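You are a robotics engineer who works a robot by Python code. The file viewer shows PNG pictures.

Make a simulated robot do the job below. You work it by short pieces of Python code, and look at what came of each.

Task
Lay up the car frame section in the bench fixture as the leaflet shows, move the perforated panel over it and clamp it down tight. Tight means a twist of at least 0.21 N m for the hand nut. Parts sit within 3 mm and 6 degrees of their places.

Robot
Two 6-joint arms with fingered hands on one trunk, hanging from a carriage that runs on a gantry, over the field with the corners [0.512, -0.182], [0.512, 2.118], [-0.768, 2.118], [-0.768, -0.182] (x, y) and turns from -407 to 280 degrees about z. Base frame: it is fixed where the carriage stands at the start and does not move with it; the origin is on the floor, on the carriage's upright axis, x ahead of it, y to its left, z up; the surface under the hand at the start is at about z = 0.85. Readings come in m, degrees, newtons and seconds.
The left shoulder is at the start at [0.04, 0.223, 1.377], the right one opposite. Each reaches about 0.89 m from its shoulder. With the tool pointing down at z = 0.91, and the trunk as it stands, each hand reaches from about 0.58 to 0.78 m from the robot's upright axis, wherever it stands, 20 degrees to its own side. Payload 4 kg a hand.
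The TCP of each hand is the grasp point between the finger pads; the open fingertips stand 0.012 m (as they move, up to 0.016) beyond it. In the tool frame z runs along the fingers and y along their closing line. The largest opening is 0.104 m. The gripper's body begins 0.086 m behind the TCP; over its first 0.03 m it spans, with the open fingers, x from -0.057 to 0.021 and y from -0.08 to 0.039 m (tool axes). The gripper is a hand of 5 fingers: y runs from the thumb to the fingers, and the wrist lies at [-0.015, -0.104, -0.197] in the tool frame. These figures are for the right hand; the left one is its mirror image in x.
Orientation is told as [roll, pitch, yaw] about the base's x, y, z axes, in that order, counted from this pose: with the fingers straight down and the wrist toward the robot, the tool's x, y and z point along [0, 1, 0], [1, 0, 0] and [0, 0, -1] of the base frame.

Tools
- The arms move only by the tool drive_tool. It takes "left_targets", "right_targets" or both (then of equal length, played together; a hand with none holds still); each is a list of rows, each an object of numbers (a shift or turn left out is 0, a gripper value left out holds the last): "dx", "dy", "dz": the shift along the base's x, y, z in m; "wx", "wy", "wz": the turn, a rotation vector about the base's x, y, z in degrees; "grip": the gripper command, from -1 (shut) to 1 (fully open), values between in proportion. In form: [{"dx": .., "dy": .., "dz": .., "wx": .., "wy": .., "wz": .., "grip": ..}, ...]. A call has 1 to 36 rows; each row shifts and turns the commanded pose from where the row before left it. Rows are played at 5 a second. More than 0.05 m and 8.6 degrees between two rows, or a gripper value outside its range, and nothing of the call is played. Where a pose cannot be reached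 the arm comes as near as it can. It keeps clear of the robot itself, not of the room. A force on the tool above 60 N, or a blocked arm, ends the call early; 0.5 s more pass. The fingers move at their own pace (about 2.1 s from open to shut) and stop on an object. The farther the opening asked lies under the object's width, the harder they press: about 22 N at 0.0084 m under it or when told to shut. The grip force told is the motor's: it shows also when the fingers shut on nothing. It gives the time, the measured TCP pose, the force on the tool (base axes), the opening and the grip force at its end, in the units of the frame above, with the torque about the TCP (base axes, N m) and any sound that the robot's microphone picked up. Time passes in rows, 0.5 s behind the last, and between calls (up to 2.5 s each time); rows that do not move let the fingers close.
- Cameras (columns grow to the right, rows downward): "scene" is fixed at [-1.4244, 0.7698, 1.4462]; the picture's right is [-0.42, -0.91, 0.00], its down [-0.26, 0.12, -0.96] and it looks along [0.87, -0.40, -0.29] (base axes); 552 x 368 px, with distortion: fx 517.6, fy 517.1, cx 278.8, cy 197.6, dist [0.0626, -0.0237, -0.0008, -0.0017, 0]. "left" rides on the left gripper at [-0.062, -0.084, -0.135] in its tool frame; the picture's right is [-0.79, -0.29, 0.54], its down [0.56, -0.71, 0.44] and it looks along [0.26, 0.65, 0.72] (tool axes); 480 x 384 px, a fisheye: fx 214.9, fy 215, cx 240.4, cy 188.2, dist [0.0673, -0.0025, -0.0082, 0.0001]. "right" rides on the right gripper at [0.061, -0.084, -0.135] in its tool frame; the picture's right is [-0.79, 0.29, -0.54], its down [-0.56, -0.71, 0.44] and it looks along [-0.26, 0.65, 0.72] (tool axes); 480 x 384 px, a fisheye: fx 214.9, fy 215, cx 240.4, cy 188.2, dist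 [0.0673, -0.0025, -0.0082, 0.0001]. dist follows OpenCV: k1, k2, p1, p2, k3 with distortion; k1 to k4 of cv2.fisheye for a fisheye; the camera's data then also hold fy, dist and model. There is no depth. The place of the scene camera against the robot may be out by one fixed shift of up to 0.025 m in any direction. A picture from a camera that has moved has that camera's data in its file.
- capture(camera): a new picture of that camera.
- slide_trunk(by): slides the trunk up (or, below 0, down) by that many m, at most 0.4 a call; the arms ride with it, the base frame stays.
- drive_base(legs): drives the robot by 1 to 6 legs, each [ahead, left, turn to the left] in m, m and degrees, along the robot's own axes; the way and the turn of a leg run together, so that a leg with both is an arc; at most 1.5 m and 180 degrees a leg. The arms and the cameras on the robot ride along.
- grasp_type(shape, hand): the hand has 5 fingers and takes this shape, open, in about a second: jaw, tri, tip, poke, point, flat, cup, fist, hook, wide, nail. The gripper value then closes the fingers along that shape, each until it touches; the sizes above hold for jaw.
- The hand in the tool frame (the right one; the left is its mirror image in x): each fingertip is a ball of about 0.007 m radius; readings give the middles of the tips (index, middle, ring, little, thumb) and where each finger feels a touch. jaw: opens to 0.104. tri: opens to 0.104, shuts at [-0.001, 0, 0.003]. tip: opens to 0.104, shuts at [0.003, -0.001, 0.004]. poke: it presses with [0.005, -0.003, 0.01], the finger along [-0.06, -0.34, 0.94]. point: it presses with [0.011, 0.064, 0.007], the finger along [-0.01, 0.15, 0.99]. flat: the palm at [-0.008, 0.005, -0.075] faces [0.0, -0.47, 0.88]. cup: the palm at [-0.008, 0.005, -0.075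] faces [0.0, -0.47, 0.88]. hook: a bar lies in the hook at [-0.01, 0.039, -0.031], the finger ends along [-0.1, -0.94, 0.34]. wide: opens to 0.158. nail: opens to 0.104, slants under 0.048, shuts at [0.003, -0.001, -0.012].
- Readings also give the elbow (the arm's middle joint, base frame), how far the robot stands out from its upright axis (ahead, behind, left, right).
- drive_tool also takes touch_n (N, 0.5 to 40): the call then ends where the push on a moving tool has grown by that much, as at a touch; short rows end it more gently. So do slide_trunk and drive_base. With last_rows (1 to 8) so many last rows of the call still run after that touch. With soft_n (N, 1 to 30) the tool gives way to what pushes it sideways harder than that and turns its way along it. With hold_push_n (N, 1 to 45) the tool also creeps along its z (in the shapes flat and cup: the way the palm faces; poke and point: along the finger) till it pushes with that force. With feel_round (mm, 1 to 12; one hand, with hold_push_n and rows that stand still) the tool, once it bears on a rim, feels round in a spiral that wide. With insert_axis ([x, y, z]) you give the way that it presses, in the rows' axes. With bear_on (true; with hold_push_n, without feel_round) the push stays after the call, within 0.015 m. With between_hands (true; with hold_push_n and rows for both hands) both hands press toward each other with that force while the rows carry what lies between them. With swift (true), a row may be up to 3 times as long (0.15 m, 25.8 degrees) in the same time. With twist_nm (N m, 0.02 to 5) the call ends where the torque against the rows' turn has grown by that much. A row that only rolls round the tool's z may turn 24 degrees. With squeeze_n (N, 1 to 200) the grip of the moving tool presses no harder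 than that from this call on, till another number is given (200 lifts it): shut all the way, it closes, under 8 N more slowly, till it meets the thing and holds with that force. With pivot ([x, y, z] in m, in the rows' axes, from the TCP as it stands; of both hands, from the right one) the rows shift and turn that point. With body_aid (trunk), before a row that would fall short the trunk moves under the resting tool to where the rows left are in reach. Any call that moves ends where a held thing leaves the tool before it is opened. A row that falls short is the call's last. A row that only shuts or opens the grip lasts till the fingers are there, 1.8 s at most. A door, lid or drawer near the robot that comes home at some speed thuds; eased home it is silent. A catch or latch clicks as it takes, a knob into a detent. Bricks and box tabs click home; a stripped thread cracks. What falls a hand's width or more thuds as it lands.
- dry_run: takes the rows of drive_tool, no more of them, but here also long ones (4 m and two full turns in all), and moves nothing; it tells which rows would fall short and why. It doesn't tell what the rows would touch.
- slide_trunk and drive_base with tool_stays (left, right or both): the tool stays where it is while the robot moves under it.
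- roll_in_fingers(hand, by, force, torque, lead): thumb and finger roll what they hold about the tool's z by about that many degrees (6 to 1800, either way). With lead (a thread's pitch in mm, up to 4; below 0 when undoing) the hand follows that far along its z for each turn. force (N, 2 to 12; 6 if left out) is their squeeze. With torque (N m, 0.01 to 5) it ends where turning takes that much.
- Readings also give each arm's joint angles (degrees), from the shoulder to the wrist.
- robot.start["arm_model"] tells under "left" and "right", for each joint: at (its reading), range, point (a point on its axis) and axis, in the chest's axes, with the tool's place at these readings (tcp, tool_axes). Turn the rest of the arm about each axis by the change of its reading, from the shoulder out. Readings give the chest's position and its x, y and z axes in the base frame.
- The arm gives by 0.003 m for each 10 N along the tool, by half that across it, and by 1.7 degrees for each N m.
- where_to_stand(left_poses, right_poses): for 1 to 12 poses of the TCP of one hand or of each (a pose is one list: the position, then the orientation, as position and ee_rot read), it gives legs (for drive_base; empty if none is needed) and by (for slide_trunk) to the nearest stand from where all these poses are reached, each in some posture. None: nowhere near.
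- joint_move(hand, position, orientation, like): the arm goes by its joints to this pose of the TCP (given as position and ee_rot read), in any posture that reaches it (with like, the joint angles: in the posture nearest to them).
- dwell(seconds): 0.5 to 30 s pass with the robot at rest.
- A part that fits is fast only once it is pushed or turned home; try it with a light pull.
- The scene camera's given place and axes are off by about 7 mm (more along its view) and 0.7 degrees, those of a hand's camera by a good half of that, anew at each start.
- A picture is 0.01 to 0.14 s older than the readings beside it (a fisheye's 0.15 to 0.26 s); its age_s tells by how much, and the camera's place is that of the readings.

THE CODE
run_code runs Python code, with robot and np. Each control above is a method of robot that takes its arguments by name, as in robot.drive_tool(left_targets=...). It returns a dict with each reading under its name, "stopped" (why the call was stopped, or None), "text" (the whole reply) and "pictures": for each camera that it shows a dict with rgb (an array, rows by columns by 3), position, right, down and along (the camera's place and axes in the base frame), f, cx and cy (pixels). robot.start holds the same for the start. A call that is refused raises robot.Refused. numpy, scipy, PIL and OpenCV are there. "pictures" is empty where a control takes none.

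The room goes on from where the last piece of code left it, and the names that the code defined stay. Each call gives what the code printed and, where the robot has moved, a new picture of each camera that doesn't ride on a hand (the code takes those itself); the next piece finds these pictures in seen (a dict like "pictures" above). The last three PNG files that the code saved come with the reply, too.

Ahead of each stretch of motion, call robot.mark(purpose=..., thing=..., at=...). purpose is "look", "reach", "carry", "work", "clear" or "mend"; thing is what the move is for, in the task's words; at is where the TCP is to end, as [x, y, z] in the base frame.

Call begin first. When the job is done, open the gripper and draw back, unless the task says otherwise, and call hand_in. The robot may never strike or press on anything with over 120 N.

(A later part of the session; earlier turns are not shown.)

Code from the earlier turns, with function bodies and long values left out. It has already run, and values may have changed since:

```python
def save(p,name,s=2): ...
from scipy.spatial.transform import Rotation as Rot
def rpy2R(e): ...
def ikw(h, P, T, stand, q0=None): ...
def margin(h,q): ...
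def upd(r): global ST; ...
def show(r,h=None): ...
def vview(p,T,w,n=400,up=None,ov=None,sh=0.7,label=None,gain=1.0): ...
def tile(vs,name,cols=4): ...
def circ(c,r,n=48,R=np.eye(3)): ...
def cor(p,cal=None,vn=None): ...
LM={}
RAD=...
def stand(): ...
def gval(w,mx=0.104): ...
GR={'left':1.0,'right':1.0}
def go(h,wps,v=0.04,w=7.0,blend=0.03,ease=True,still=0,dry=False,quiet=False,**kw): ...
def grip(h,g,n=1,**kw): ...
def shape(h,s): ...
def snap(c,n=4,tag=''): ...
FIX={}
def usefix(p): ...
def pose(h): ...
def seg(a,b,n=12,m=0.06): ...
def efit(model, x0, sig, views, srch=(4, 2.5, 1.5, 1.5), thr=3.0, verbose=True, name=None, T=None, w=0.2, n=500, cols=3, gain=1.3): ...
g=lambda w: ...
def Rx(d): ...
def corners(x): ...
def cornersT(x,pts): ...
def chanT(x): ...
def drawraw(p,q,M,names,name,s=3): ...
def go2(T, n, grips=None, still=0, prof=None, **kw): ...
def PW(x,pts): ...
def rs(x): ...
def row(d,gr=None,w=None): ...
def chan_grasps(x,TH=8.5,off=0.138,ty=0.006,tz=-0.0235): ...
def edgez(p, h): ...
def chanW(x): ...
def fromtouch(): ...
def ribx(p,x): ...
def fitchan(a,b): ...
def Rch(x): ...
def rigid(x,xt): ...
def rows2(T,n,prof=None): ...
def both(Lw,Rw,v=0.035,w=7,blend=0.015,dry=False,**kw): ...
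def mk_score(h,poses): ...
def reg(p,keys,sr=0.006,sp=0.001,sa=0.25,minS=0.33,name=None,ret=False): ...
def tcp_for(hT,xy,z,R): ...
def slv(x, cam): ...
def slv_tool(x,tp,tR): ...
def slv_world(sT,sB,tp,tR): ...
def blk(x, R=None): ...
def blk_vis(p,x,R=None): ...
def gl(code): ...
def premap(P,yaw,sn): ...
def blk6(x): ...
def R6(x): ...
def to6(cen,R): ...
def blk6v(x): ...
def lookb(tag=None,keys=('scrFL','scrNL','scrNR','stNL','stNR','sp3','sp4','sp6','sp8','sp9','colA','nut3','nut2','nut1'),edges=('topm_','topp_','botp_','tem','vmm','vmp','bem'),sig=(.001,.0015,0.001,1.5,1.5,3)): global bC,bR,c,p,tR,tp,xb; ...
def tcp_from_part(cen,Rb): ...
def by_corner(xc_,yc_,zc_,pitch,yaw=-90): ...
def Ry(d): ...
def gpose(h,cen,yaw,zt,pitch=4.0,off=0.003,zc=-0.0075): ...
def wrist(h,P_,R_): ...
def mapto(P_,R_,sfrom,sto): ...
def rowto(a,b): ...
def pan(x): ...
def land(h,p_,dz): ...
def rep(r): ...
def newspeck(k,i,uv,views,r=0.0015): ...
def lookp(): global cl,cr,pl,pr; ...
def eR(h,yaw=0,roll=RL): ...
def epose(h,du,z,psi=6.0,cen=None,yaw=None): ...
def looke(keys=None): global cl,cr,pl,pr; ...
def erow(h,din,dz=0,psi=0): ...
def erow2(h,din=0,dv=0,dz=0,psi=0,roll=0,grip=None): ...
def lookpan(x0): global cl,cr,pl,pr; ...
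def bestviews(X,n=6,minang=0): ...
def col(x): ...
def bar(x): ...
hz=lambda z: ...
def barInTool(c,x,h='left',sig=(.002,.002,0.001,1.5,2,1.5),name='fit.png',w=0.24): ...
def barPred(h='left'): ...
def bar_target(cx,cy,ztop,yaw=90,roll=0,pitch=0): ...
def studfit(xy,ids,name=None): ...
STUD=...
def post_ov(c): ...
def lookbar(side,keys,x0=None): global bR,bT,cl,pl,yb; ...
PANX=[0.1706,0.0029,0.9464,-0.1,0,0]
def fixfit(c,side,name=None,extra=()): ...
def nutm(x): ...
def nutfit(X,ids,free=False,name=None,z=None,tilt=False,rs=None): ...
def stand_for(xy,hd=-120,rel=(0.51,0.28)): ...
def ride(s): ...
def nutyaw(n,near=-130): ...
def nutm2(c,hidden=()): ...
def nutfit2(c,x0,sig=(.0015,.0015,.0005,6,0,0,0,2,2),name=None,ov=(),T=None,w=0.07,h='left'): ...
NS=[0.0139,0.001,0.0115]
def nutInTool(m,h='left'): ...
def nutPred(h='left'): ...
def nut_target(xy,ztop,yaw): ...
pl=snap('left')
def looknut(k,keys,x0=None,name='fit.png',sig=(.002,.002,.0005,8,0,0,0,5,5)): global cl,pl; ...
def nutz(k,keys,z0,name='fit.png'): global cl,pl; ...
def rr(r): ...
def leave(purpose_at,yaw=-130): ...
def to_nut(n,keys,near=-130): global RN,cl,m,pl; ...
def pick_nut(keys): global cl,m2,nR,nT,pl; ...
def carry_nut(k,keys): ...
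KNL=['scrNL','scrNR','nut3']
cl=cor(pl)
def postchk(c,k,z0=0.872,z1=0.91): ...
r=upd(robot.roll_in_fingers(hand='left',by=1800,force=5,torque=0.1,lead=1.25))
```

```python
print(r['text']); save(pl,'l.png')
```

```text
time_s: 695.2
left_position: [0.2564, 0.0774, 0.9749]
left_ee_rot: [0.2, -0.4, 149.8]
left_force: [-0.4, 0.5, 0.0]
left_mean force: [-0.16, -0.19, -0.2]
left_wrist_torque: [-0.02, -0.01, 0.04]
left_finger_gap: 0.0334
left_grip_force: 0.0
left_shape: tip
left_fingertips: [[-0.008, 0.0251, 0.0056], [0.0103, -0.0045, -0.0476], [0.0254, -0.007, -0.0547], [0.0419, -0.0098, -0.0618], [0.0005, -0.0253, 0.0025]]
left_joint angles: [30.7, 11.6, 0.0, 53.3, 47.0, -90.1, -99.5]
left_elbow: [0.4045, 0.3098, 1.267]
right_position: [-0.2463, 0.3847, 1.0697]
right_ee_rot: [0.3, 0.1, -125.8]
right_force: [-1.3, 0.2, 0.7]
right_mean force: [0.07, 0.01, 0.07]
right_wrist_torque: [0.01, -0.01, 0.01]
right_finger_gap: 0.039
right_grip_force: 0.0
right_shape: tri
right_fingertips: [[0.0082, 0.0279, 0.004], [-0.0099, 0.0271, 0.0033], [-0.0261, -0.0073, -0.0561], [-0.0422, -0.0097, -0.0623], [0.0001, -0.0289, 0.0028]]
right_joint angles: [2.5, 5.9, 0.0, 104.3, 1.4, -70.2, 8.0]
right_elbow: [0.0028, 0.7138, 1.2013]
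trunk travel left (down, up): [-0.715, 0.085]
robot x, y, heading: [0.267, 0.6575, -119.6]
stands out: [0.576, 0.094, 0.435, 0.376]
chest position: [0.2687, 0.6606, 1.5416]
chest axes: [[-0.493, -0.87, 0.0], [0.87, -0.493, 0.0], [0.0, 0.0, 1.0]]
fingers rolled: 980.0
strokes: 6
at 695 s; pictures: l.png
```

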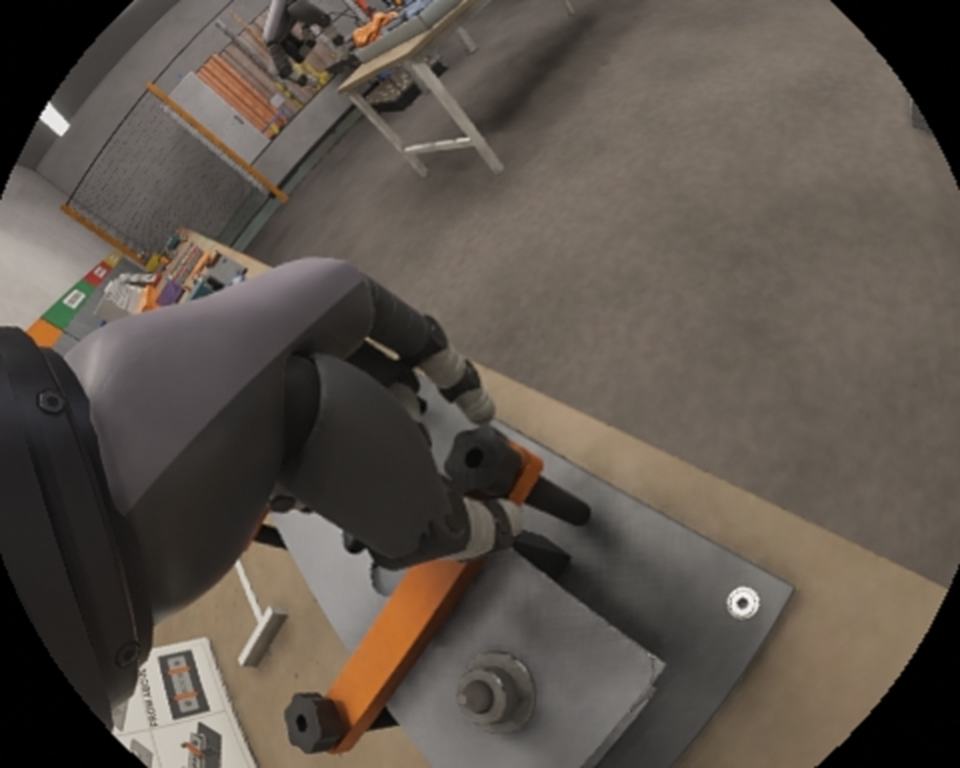

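```python
r=upd(robot.roll_in_fingers(hand='left',by=900,force=5,torque=0.1,lead=1.25)); rr(r); print(r['text'][-300:])
KNL=['scrNL','scrNR','scrFL','nut3']
m5=nutz('NL',KNL,0.9755); save(pl,'l.png')
```

```text
{'stopped': None, 'time_s': 766.7, 'left_position': [0.2503, 0.0752, 0.9728], 'left_ee_rot': [0.2, -0.7, -86.0], 'left_mean force': [-1.6, 0.58, 0.08], 'left_wrist_torque': [-0.02, -0.02, 0.0], 'left_finger_gap': 0.0329, 'left_joint angles': [7.3, -6.7, 0.0, 76.0, -32.6, -54.0, 44.8], 'fingers rolled': 836.0, 'strokes': 7}
0028, 0.7138, 1.2013]
trunk travel left (down, up): [-0.715, 0.085]
robot x, y, heading: [0.267, 0.6575, -119.6]
stands out: [0.568, 0.094, 0.337, 0.376]
chest position: [0.2687, 0.6606, 1.5416]
chest axes: [[-0.493, -0.87, 0.0], [0.87, -0.493, 0.0], [0.0, 0.0, 1.0]]
fingers rolled: 836.0
strokes: 7
reg 200 [ 0.21  0.52  0.    0.05 -0.02  0.06] {'scrNL': 0.1}
true pose [0.2508 0.0759 0.972 ] [  0.2774  -0.615  -86.0139] read [0.2503, 0.0752, 0.9728] [0.2, -0.7, -86.0]
fit [0.2559 0.0778 0.9766 8.6772 0.0139 0.001  0.0112 0.8281 0.0115] n 84 med px 0.12
at 767 s; pictures: scene, fit.png, l.png
```

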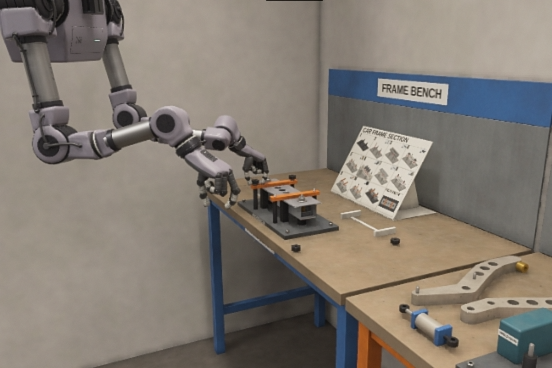

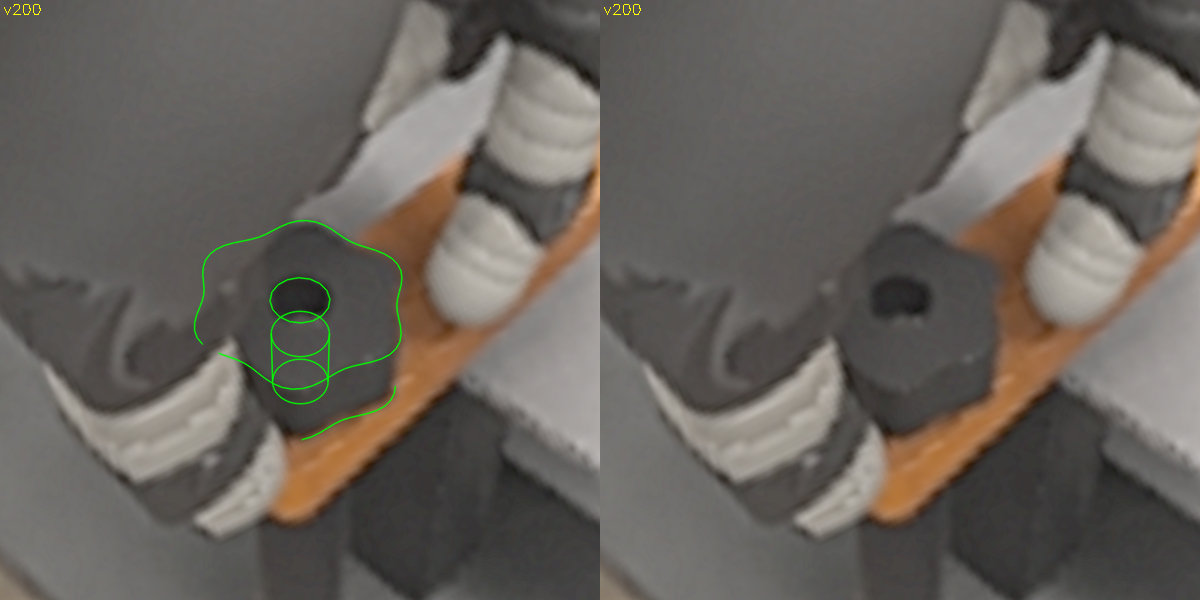

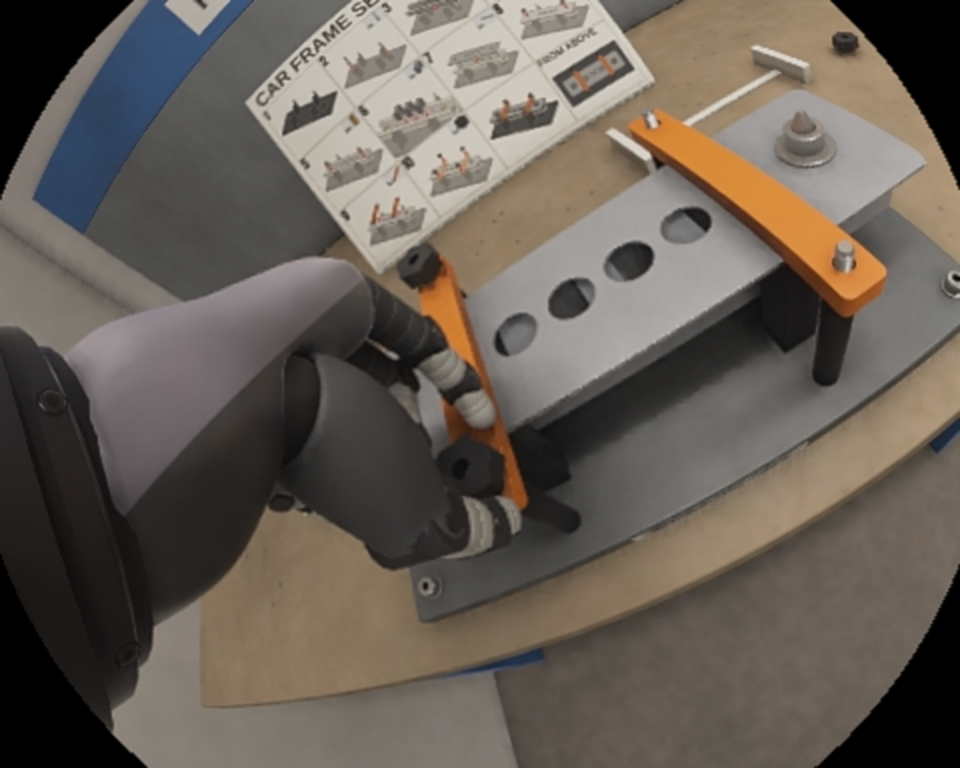

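```python
def camfix(c,posts=(),holes=(0,1,2,3),lms=(),cols=(),name=None,sp=.001,sa=.15,O=(0.17,0.0,0.95)):
    O=np.array(O); B={}
    for k,z0,z1 in posts:
        c0=np.array([*STUD[k],0.]); d=c0-c['position']; d[2]=0; d/=np.linalg.norm(d); n=np.array([-d[1],d[0],0])
        for s in(1,-1): B[k+str(s)]=seg(c0+s*0.0078*n+[0,0,z0],c0+s*0.0078*n+[0,0,z1],12,0.0)
        if z0<0.875: B[k+'f']=c0+[0,0,0.868]+np.array([0.0076*(-d*np.cos(t)+n*np.sin(t)) for t in np.linspace(-1.1,1.1,8)])
    M=pan(PANX)
    for j in holes: B['b%d'%j]=M['b%d'%j]
    for k in lms: B[k]=circ(LM[k],RAD[k][0]*0.85,12)
    cp=np.array(c['position'])
    def Tf(x):
        R=Rot.from_rotvec(np.radians(x[3:6])).as_matrix(); return R,(lambda P:(np.array(P)-cp)@R.T+cp+x[:3])
    x=efit(lambda x:{k:Tf(x)[1](v) for k,v in B.items()},np.zeros(6),[sp]*3+[sa]*3,[(c,list(B))],srch=(2,1.5,1,1),name=name,w=0.4,n=900)
    R=Tf(x)[0]; c2=dict(c); c2['position']=cp-R.T@x[:3]
    for a in('right','down','along'): c2[a]=R.T@np.array(c[a])
    return c2
c2=camfix(cl,posts=[('NR',0.872,0.925),('NL',0.872,0.905)],lms=['scrNL'],name='a.png')
for c_ in(cl,c2):
    _=nutfit2(c_,[*STUD['NL'],0.976,8.7,*NS,0,0],sig=(.0001,.0001,.003,6,0,0,0,0.3,0.3))
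    FIXs=dict(FIX); _=efit(nutm,[*STUD['FL'],0.976,32.8,*NS,0,0],(.0001,.0001,.003,6,0,0,0,0.3,0.3),[(c_,['top','hole'])],srch=(1.5,1,1))
    yb=efit(bar,[0.2554,0.0022,0.9584,90,0,0],[.001,.001,.001,.5,.3,.5],[(c_,['Sm','Ep','Em'] )],srch=(1.5,1,1))
tile([vview(c2,[*STUD[k],0.965],0.06,600,up=[0,0,1],gain=1.8) for k in('NL','FL')],'b.png',2)
```

```text
fit [ 0.0001  0.0006 -0.0012 -0.312  -0.0489  0.0567] n 161 med px 0.20
fit [0.2559 0.0778 0.9766 8.9247 0.0139 0.001  0.0112 0.9741 0.0462] n 85 med px 0.13
fit [ 0.256  -0.0724  0.9756 36.9693  0.0139  0.001   0.0112  0.0234  0.0425] n 90 med px 0.11
fit [ 0.2558  0.0019  0.9589 89.9048  0.0028 -0.0166] n 31 med px 0.17
fit [0.2558 0.0777 0.9771 9.0013 0.0139 0.001  0.0112 0.948  0.0457] n 85 med px 0.11
fit [ 0.2558 -0.0724  0.9755 36.5476  0.0139  0.001   0.0112  0.1337  0.0671] n 90 med px 0.12
fit [ 0.2555  0.0021  0.9591 89.5981  0.0197  0.0925] n 31 med px 0.18
at 767 s; pictures: a.png, b.png
```

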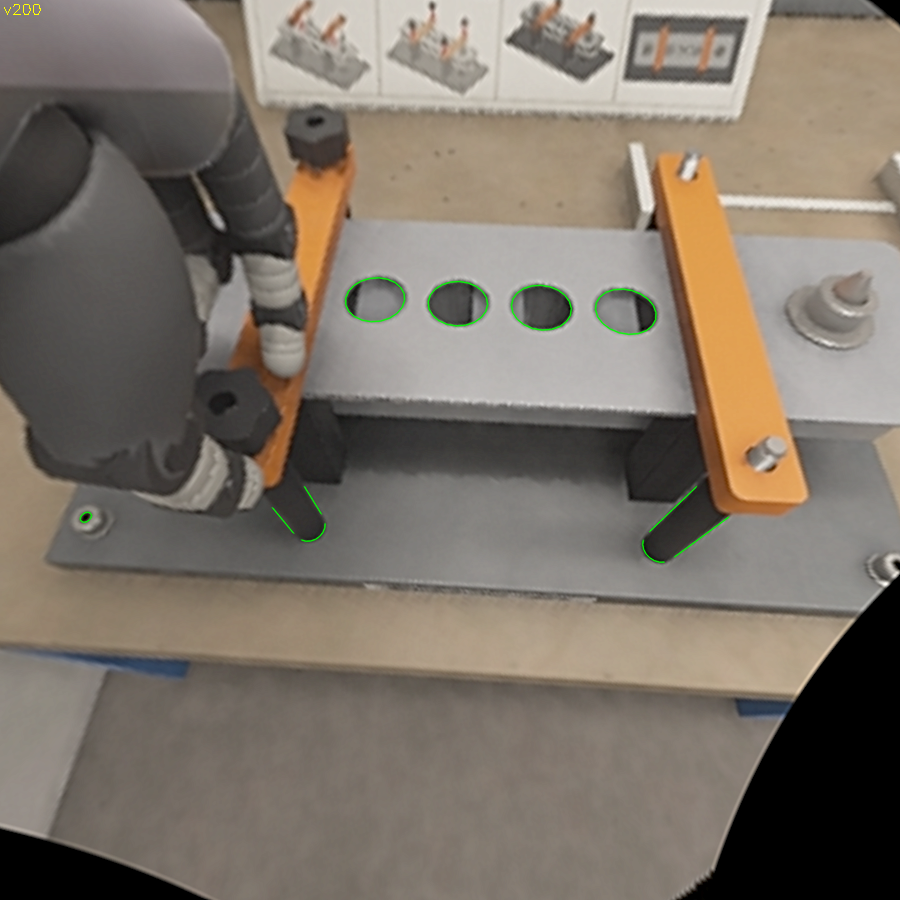

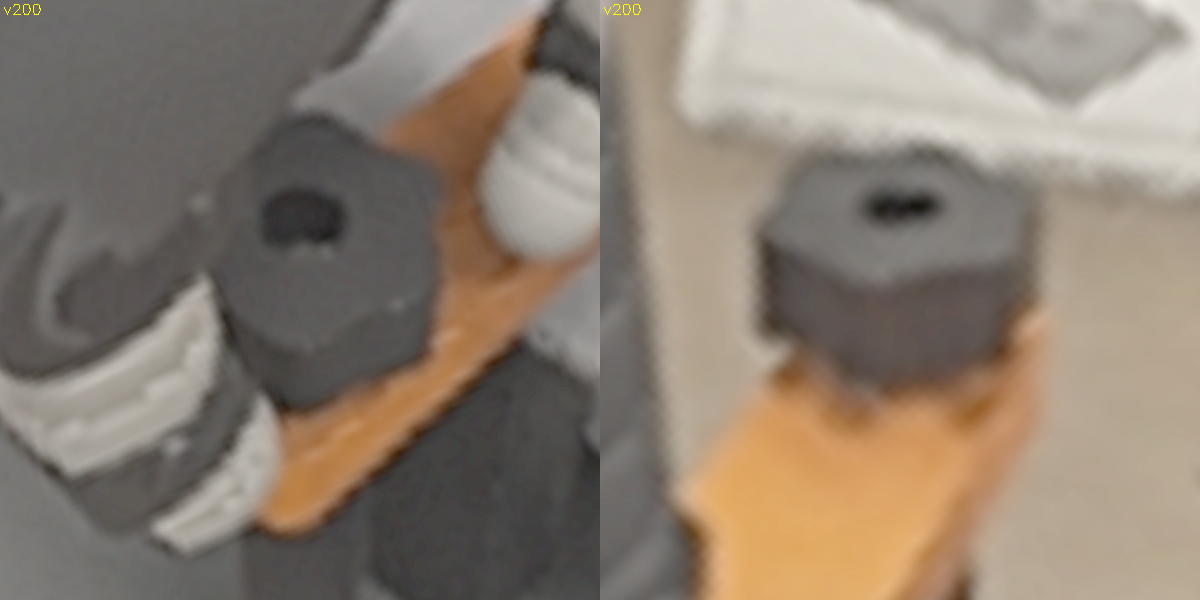

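```python
robot.mark(purpose='reach',thing='hand nut',at=[*STUD['NL'],0.974])
hT3=[0.0007,0.0007,0]
RT=rpy2R([0,0,-85]); Pg=tcp_for(hT3,STUD['NL'],0.9745,RT)
P0,R0_=pose('left')
r=go('left',[(P0+[0,0,0.02],None,gval(0.04)),(Pg+[0,0,0.045],RT,None)],v=0.025,blend=0.006,quiet=True)
shape('left','tri'); FIX.pop('left',None)
r=go('left',[(Pg+[0,0,0.02],RT,gval(0.042))],v=0.012,still=3); print(r['left_fingertips'])
pl=snap('left'); reg(pl,['scrNL','scrNR']); usefix(pl); cl=cor(pl)
c2=camfix(cl,posts=[('NR',0.872,0.925),('NL',0.872,0.905)],lms=['scrNL'])
for c_ in(cl,c2): m5=nutfit2(c_,[*STUD['NL'],0.976,8.7,*NS,0,0],sig=(.0001,.0001,.003,6,0,0,0,0.3,0.3),name='fit.png',w=0.1)
for yw in(-80,-140,-200,-210):
    q,e=ikw('left',Pg,rpy2R([0,0,yw]),stand(),None); print(yw,q.round(0),round(margin('left',q)),e)
```

```text
check: rows 4 margin 15 err 0.0000 maxx 0.44 elbow z 1.21 wrist 56 [  7.  -8.   0.  86. -30. -63.  40.]
tips [[-0.0095, 0.0536, 0.0046], [0.0098, 0.0535, 0.0039], [0.0263, -0.0085, -0.0557], [0.0419, -0.0098, -0.0618], [0.0001, -0.0586, 0.0023]]
check: rows 4 margin 16 err 0.0000 maxx 0.44 elbow z 1.21 wrist 59 [  7.  -7.   0.  82. -31. -59.  43.]
stopped: None; time_s: 770.7; robot x, y, heading: [0.267, 0.6575, -119.6]; chest position: [0.2687, 0.6606, 1.5416]; left_position: [0.2527, 0.0775, 0.9949]; left_ee_rot: [0.3, -0.3, -84.8]; left_force: [-0.7, 0.0, -1.1]; left_wrist_torque: [-0.02, 0.01, 0.04]; left_finger_gap: 0.0448; left_grip_force: 1.1; left_joint angles: [7.0, -7.3, 0.0, 80.7, -32.1, -58.7, 43.3]
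  + left_mean force [0.2, -0.19, 0.14]
  + right_mean force [-0.08, 0.22, -0.15]
  + left joints allow a turn about the tool's z of [160.0, -110.0]
[[-0.0077, 0.0303, 0.0042], [0.0096, 0.0278, 0.0033], [0.0255, -0.0065, -0.0546], [0.0418, -0.01, -0.0611], [-0.0001, -0.0314, 0.003]]
reg 201 [ 0.27 -0.16  0.24 -0.02 -0.06 -0.02] {'scrNL': 0.0}
true pose [0.2525 0.0776 0.9948] [  0.3776  -0.3263 -84.8118] read [0.2527, 0.0775, 0.9949] [0.3, -0.3, -84.8]
fit [-0.0003  0.0015 -0.0006 -0.3318 -0.0834 -0.0482] n 161 med px 0.19
fit [ 0.2559  0.0778  0.9764 10.614   0.0139  0.001   0.0112  0.1316 -0.0523] n 106 med px 0.10
fit [ 0.2558  0.0777  0.977  10.7586  0.0139  0.001   0.0112  0.1885  0.0352] n 105 med px 0.11
-80 [  8.  -7.   0.  76. -36. -57.  51.] 16 2.882981226775627e-06
-140 [  7.   6.   0.  85.  21. -58. -25.] 29 5.243624692618374e-08
-200 [ 25.  12.   0.  62.  48. -86. -88.] 29 7.206263838707874e-08
-210 [ 30.  11.   0.  55.  46. -90. -98.] 25 1.2165778403227947e-05
at 771 s; pictures: scene, fit.png
```

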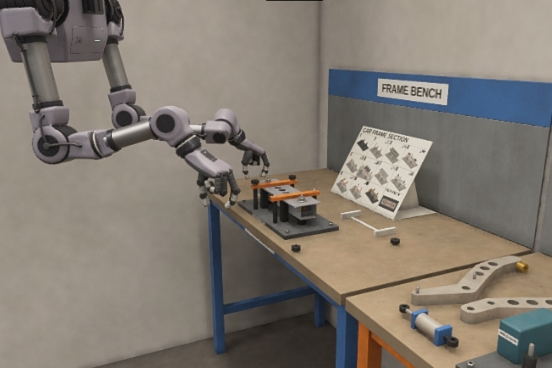

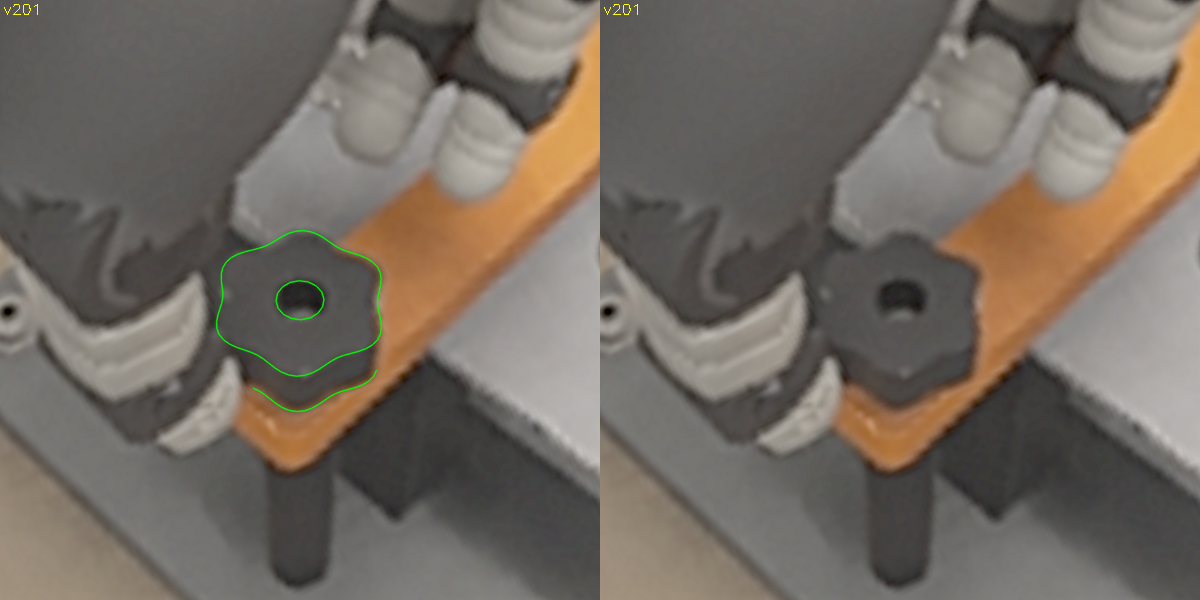

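```python
def st(r,t=''): print(t,(r['stopped'] or '')[:90],'t',r['time_s'],r['left_position'],r['left_ee_rot'],'F',r.get('left_mean force',r['left_force']),'T',r['left_wrist_torque'],'gap',r['left_finger_gap'],'gf',r['left_grip_force'],[r[k] for k in r if 'sound' in k or 'heard' in k])
def turn(deg,step=6,twist=0.15,lead=1.25,still=0):
    n=int(np.ceil(abs(deg)/step)); a=deg/n
    rows=[dict(wz=-a,dz=-lead*a/360/1000)]*n+[dict(dx=0)]*still
    P,R=pose('left'); piv=(R@np.array(hT3)).tolist()
    r=upd(robot.drive_tool(left_targets=rows,pivot=piv,**(dict(twist_nm=twist) if twist else {}))); FIX.pop('left',None); st(r,'turn'); return r
robot.mark(purpose='work',thing='hand nut',at=[*STUD['NL'],0.974])
r=go('left',[(Pg+[0,0,0.012],RT,None),(Pg,RT,None)],v=0.007,blend=0.003,touch_n=4,quiet=True); st(r)
r=grip('left',-1,n=4,squeeze_n=200); FIX.pop('left',None)
r=turn(120,6,0.15); print(r.get('left_touch'))
m5=nutz('NL',KNL,0.976)
```

```text
check: rows 5 margin 16 err 0.0000 maxx 0.44 elbow z 1.21 wrist 56 [  7.  -7.   0.  77. -32. -56.  45.]
  t 772.2 [0.2557, 0.0774, 0.9742] [-0.2, 0.0, -85.3] F [0.0, -0.6, 0.5] T [0.05, 0.01, -0.02] gap 0.042 gf 0.1 []
stopped: None; time_s: 774.3; robot x, y, heading: [0.267, 0.6575, -119.6]; chest position: [0.2687, 0.6605, 1.5416]; left_position: [0.2561, 0.0769, 0.9741]; left_ee_rot: [-0.1, -0.1, -85.3]; left_force: [0.3, -1.3, 0.2]; left_wrist_torque: [0.01, 0.0, -0.03]; left_finger_gap: 0.0218; left_grip_force: 15.4; left_joint angles: [6.9, -6.4, 0.0, 77.1, -31.7, -55.1, 44.9]
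  + left_mean force [0.31, -0.9, 0.11]
  + left_touch [[-0.0052, 0.0127, 0.0042], [0.0069, 0.0125, 0.0033], None, None, [0.0003, -0.0134, 0.0025]]
  + right_mean force [-0.02, 0.14, -0.18]
  + left joints allow a turn about the tool's z of [140.0, -100.0]
tips [[-0.0071, 0.0169, 0.0036], [0.0099, 0.0175, 0.0041], [0.0269, -0.0068, -0.0633], [0.042, -0.0087, -0.0675], [-0.0005, -0.0189, 0.0014]]
turn stopped in row 6 (left hand): the torque grew by the amount asked; the commanded pose is n t 776.9 [0.2548, 0.0792, 0.9735] [0.0, 0.2, -115.9] F [-2.2, 0.7, 0.1] T [-0.05, 0.04, 0.1] gap 0.02 gf 21.8 []
[[-0.0034, 0.012, 0.0038], [0.0087, 0.0129, 0.004], None, None, [0.0, -0.0132, 0.0024]]
reg 202 [-0.2  -0.16  0.28 -0.03  0.01 -0.07] {'scrNL': 0.0, 'scrNR': 0.2, 'nut3': 0.2}
true pose [0.2546 0.0786 0.9739] [   0.0215    0.2255 -115.8941] read [0.2548, 0.0792, 0.9735] [0.0, 0.2, -115.9]
fit [ 0.2562  0.0778  0.9758 51.1827  0.0139  0.001   0.0112  0.0284 -0.1513] n 82 med px 0.10
at 777 s; pictures: scene, fit.png
```

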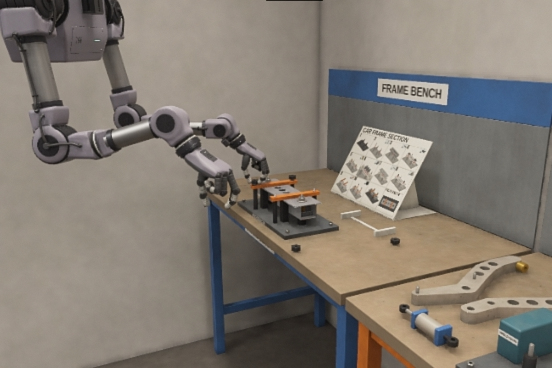

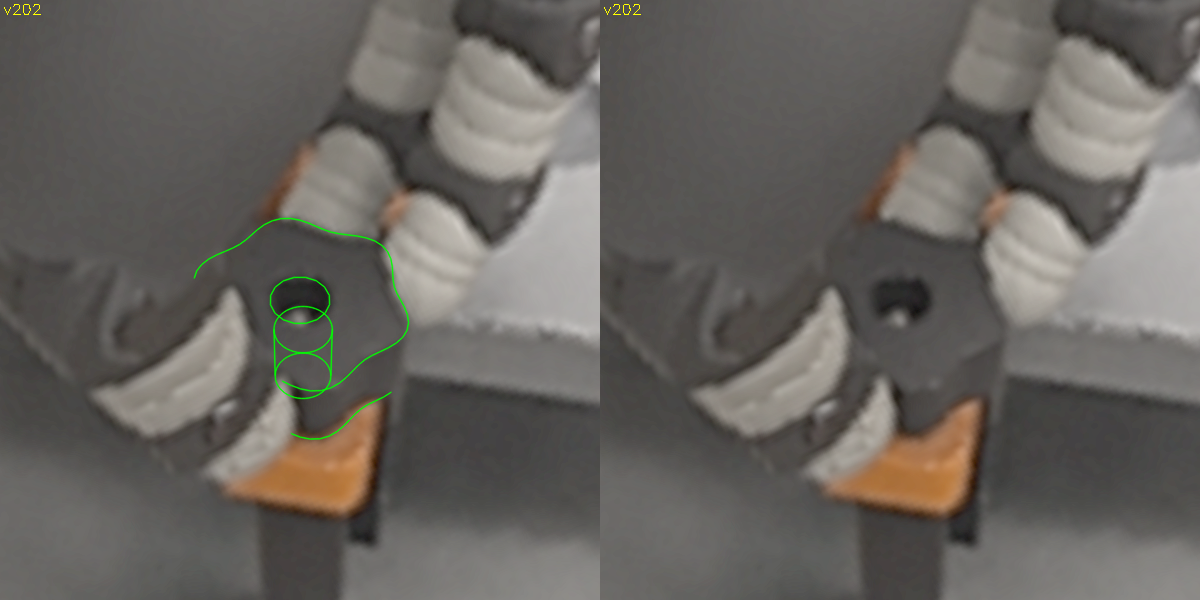

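```python
def tq(n=4):
    T=[]
    for i in range(n): T.append(upd(robot.dwell(seconds=0.5))['left_wrist_torque'][2])
    print('torque z',T,'mean',np.mean(T).round(3)); return float(np.mean(T))
t0=tq(3)
r=turn(60,2,round(0.32-t0,2)); print(r.get('left_touch'))
t1=tq(3)
m5=nutz('NL',KNL,0.976)
```

```text
torque z [0.13, 0.13, 0.11] mean 0.123
turn stopped in row 22 (left hand): the torque grew by the amount asked; the commanded pose is  t 784.8 [0.256, 0.0802, 0.9748] [0.1, 0.1, -157.1] F [1.1, 3.0, 0.5] T [0.0, 0.04, 0.23] gap 0.0198 gf 21.9 []
[[-0.0048, 0.012, 0.0033], [0.0086, 0.0131, 0.004], None, None, [-0.0002, -0.0132, 0.0023]]
torque z [0.3, 0.3, 0.26] mean 0.287
reg 203 [-0.28 -0.32 -0.32 -0.03 -0.05 -0.01] {'scrNL': 0.1, 'scrNR': 0.1, 'nut3': 0.1}
true pose [0.2549 0.0804 0.9735] [   0.1054    0.1804 -157.2597] read [0.256, 0.0804, 0.9747] [0.1, 0.1, -157.3]
fit [ 0.2558  0.0778  0.9759 20.0204  0.0139  0.001   0.0112  0.1264 -0.0728] n 76 med px 0.11
at 786 s; pictures: scene, fit.png
```

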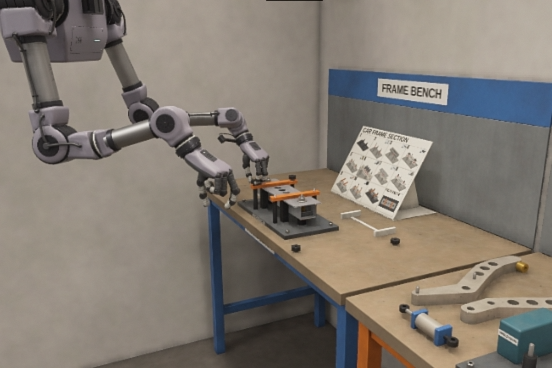

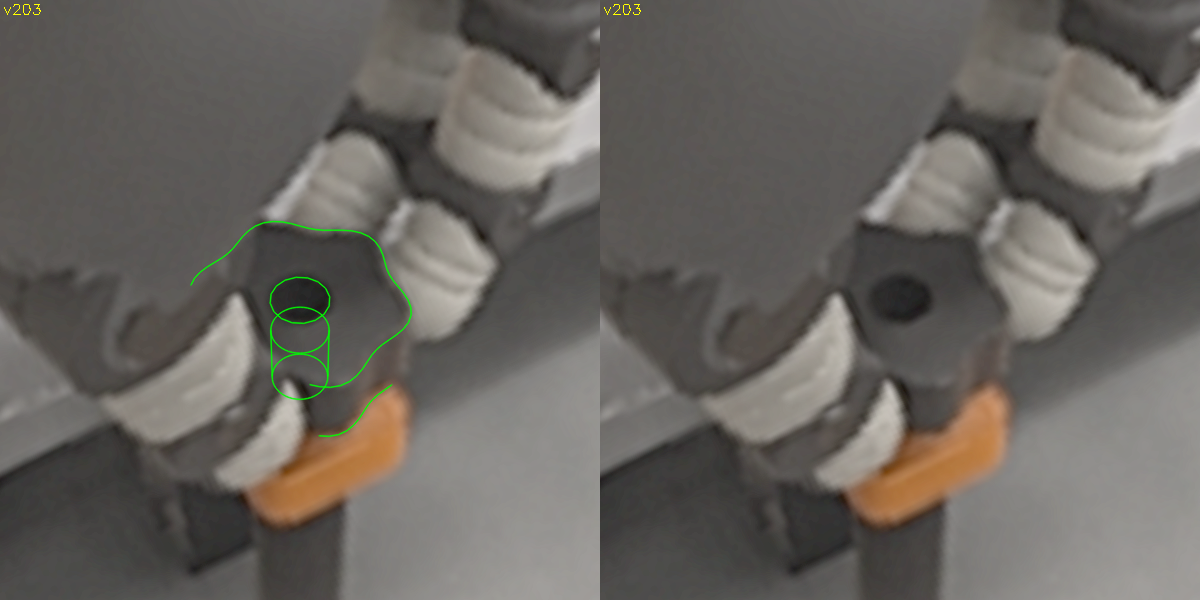

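```python
def release(yaw,z=1.01):
    FIX.pop('left',None); P0,R0_=pose('left'); robot.mark(purpose='clear',thing='hand nut',at=[float(P0[0]),float(P0[1]),z])
    r=grip('left',gval(0.042),n=1); FIX.pop('left',None); P0,R0_=pose('left')
    r=go('left',[(P0+[0,0,0.02],None,None),([P0[0],P0[1],z],yaw,None)],v=0.025,w=8.4,blend=0.006,quiet=True); st(r)
def hover_nut(k,yaw,keys,lobe,z=0.9755):
    global RT,Pg,pl,cl
    robot.mark(purpose='reach',thing='hand nut',at=[float(STUD[k][0]),float(STUD[k][1]),0.974])
    ride(stand_for(STUD[k],rel=(0.51,0.30)))
    RT=rpy2R([0,0,yaw]); Pg=tcp_for(hT3,STUD[k],0.9745,RT)
    r=go('left',[(Pg+[0,0,0.032],RT,None),(Pg+[0,0,0.018],RT,None)],v=0.012,blend=0.003,still=2,quiet=True); st(r)
    pl=snap('left'); reg(pl,keys); usefix(pl); cl=cor(pl)
    mm=nutfit2(cl,[*STUD[k],z,lobe,*NS,0,0],sig=(.002,.002,.0002,6,0,0,0,0.3,0.3),name='fit.png',w=0.1)
    Pg=tcp_for(hT3,mm[:2],0.9745,RT); return mm
release(-87)
mm=hover_nut('FL',-87,['sp3','sp4','sp6','sp8','sp9'],33)
```

```text
stopped: None; time_s: 788.0; robot x, y, heading: [0.267, 0.6575, -119.6]; chest position: [0.2687, 0.6606, 1.5416]; left_position: [0.2553, 0.0789, 0.9746]; left_ee_rot: [0.1, 0.1, -157.7]; left_force: [-0.1, 0.1, 0.4]; left_wrist_torque: [-0.02, -0.03, -0.04]; left_finger_gap: 0.0433; left_grip_force: 0.0; left_joint angles: [10.4, 10.0, 0.0, 81.8, 34.9, -64.6, -44.9]
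  + left_mean force [0.1, 1.17, 0.79]
  + right_mean force [0.01, 0.05, -0.03]
  + left joints allow a turn about the tool's z of [70.0, -170.0]
tips [[-0.0081, 0.0282, 0.0041], [0.0097, 0.0288, 0.0037], [0.0258, -0.0072, -0.0561], [0.0424, -0.0085, -0.062], [0.0004, -0.0287, 0.0033]]
check: rows 11 margin 16 err 0.0000 maxx 0.45 elbow z 1.20 wrist 58 [  6.  -7.   0.  85. -29. -61.  39.]
  t 790.6 [0.2562, 0.0796, 1.0094] [-0.2, 0.1, -87.2] F [-0.6, 1.1, 0.7] T [-0.01, 0.0, -0.01] gap 0.0433 gf 0.0 []
ride None [0.2532, 0.5303, -119.8] [0.237, -0.0552, 1.0097]
check: rows 5 margin 17 err 0.0000 maxx 0.43 elbow z 1.21 wrist 58 [  7.  -4.   0.  81. -27. -58.  41.]
  t 794.4 [0.2559, -0.0727, 0.9912] [-0.1, 0.2, -87.3] F [0.08, 0.27, 0.02] T [0.02, 0.0, -0.01] gap 0.0433 gf 0.1 []
reg 204 [-0.02  0.07  0.11 -0.    0.04  0.02] {'sp6': 0.1, 'sp8': 0.0, 'sp9': 0.1}
true pose [ 0.2553 -0.0729  0.9923] [ -0.1039   0.1796 -87.2553] read [0.2559, -0.0727, 0.9912] [-0.1, 0.2, -87.3]
fit [ 0.2567 -0.0726  0.9754 33.6709  0.0139  0.001   0.0112  0.1382  0.1164] n 101 med px 0.10
at 794 s; pictures: scene, fit.png
```

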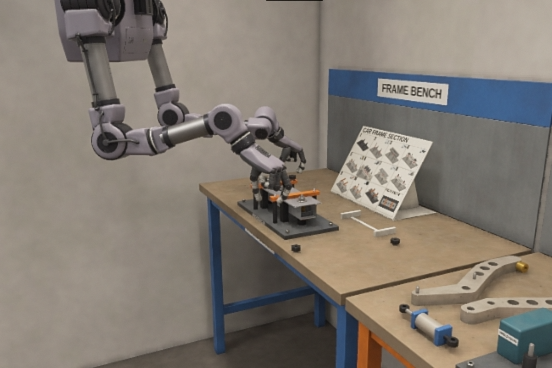

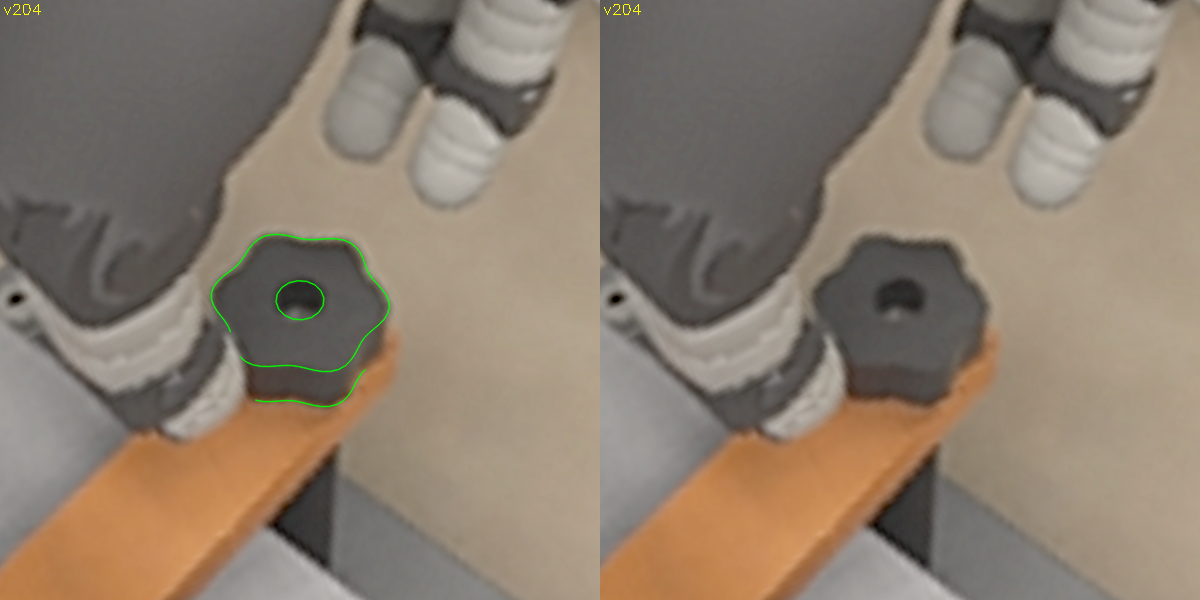

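```python
def seize(k):
    robot.mark(purpose='work',thing='hand nut',at=[float(STUD[k][0]),float(STUD[k][1]),0.974])
    r=go('left',[(Pg+[0,0,0.011],RT,None),(Pg,RT,None)],v=0.007,blend=0.003,touch_n=4,quiet=True); st(r); assert r['stopped'] is None
    r=upd(robot.drive_tool(left_targets=[dict(grip=-1),dict(dx=0),dict(dx=0)],squeeze_n=200)); GR['left']=-1; FIX.pop('left',None); st(r,'grip'); print(r.get('left_touch'))
seize('FL')
r=turn(120,4,0.2); print(r.get('left_touch'))
t0=tq(3)
m5=nutz('FL',['sp3','sp4','sp6','sp8','sp9'],0.9755)
```

```text
check: rows 4 margin 20 err 0.0000 maxx 0.43 elbow z 1.21 wrist 55 [  7.  -3.   0.  77. -27. -55.  42.]
  t 795.6 [0.2562, -0.0707, 0.9747] [-0.1, 0.1, -86.8] F [-1.5, -0.1, -0.5] T [0.0, 0.04, -0.01] gap 0.0433 gf 0.1 []
grip  t 797.7 [0.2567, -0.0708, 0.9746] [-0.1, 0.1, -86.8] F [0.31, -0.41, -0.07] T [-0.06, 0.02, 0.04] gap 0.0193 gf 22.2 []
[[-0.0063, 0.014, 0.0046], [0.0071, 0.0126, 0.004], None, None, [0.0005, -0.0135, 0.0021]]
turn stopped in row 7 (left hand): the torque grew by the amount asked; the commanded pose is n t 800.7 [0.2591, -0.0711, 0.9747] [0.2, -0.3, -109.4] F [1.7, -0.8, -0.2] T [-0.03, 0.0, 0.16] gap 0.0195 gf 22.2 []
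[[-0.0075, 0.0138, 0.0041], [0.0072, 0.0116, 0.0042], None, None, [-0.0009, -0.0133, 0.0029]]
torque z [0.01, 0.01, 0.0] mean 0.007
reg 205 [ 0.25  0.01  0.37 -0.05  0.03  0.07] {'sp4': 0.0, 'sp6': 0.1, 'sp8': 0.0, 'sp9': 0.1}
true pose [ 0.257  -0.0711  0.9736] [   0.2055   -0.1209 -109.6332] read [0.2586, -0.0715, 0.973] [0.1, -0.1, -109.8]
fit [ 0.2565 -0.0724  0.9754 16.1703  0.0139  0.001   0.0112  0.9806 -0.1087] n 79 med px 0.18
at 802 s; pictures: scene, fit.png
```

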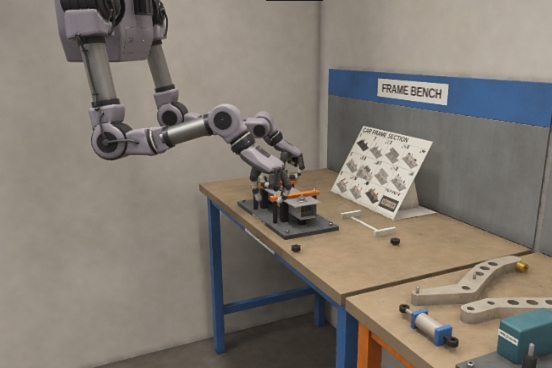

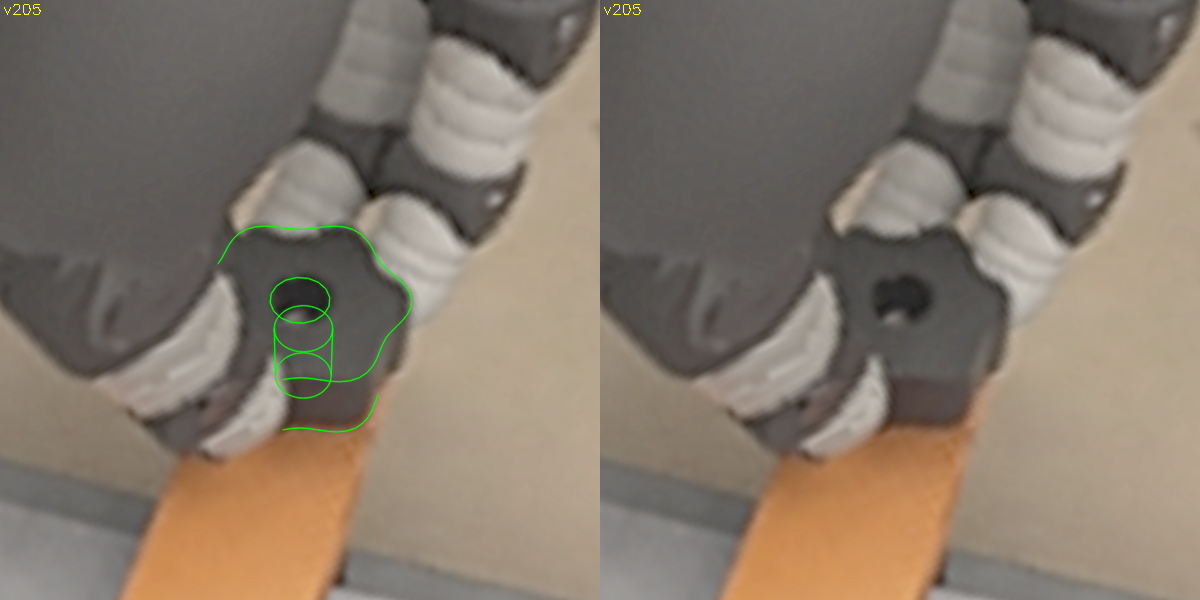

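```python
r=turn(72,2,0.31); print(r.get('left_touch'))
t0=tq(3)
m5=nutz('FL',['sp3','sp4','sp6','sp8','sp9','stNL','scrFL'],0.9755)
```

```text
turn stopped in row 9 (left hand): the torque grew by the amount asked; the commanded pose is n t 805.4 [0.2594, -0.0717, 0.9729] [0.1, 0.2, -124.4] F [1.4, 4.3, 0.2] T [0.04, 0.01, 0.29] gap 0.0134 gf 22.2 []
[[-0.0067, 0.015, 0.0042], [0.0083, 0.0112, 0.0062], None, None, [-0.0007, -0.012, 0.002]]
torque z [0.32, 0.35, 0.36] mean 0.343
reg 206 [-0.49 -0.38  0.19 -0.07  0.06 -0.11] {'sp3': 0.0, 'sp4': 0.1, 'sp8': 0.0, 'sp9': 0.1}
true pose [ 0.2587 -0.0717  0.9734] [   0.0992    0.0071 -124.4543] read [0.2593, -0.0716, 0.9728] [0.1, 0.1, -124.4]
fit [ 0.2565 -0.0725  0.9756 15.1562  0.0139  0.001   0.0112  1.3729 -1.58  ] n 79 med px 0.20
at 807 s; pictures: scene, fit.png
```

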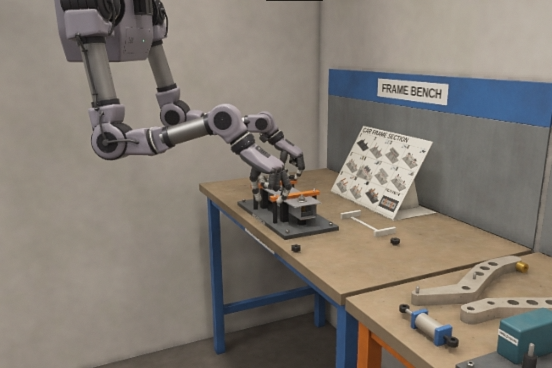

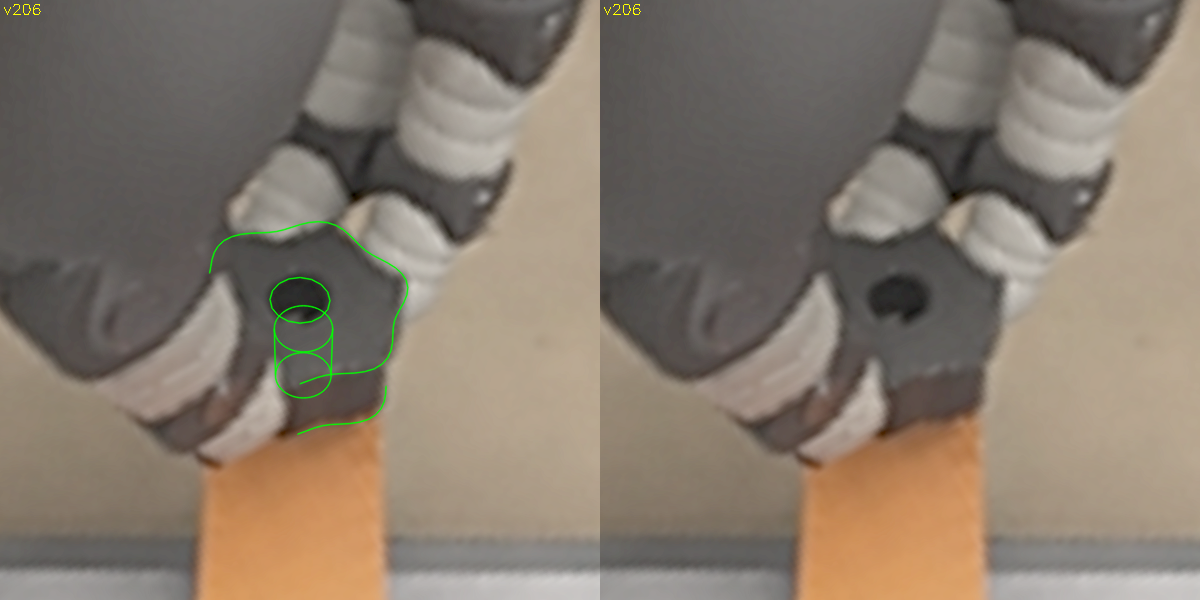

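```python
r=turn(18,1.5,0.08); print(r.get('left_touch'))
t0=tq(3)
m5=nutz('FL',['sp3','sp4','sp6','sp8','sp9','stNL','scrFL'],0.9755)
```

```text
turn stopped in row 4 (left hand): the torque grew by the amount asked; the commanded pose is n t 808.0 [0.2586, -0.0735, 0.9733] [0.2, -0.2, -127.7] F [0.4, -3.7, -0.2] T [-0.04, 0.1, 0.1] gap 0.0112 gf 21.8 []
[[-0.0057, 0.0144, 0.004], [0.0069, 0.0114, 0.0053], None, None, [0.0079, -0.0086, 0.0006]]
torque z [0.0, -0.14, -0.2] mean -0.113
reg 207 [ 0.09 -0.23  0.07 -0.05 -0.02  0.03] {'sp3': 0.2, 'sp4': 0.1, 'sp8': 0.0, 'sp9': 0.0}
true pose [ 0.2599 -0.0737  0.9732] [   0.3915   -0.182  -128.3487] read [0.2608, -0.0726, 0.9737] [0.3, -0.2, -128.4]
fit [ 0.2561 -0.0724  0.9752 15.7459  0.0139  0.001   0.0112  0.1539 -0.1762] n 93 med px 0.11
at 810 s; pictures: scene, fit.png
```

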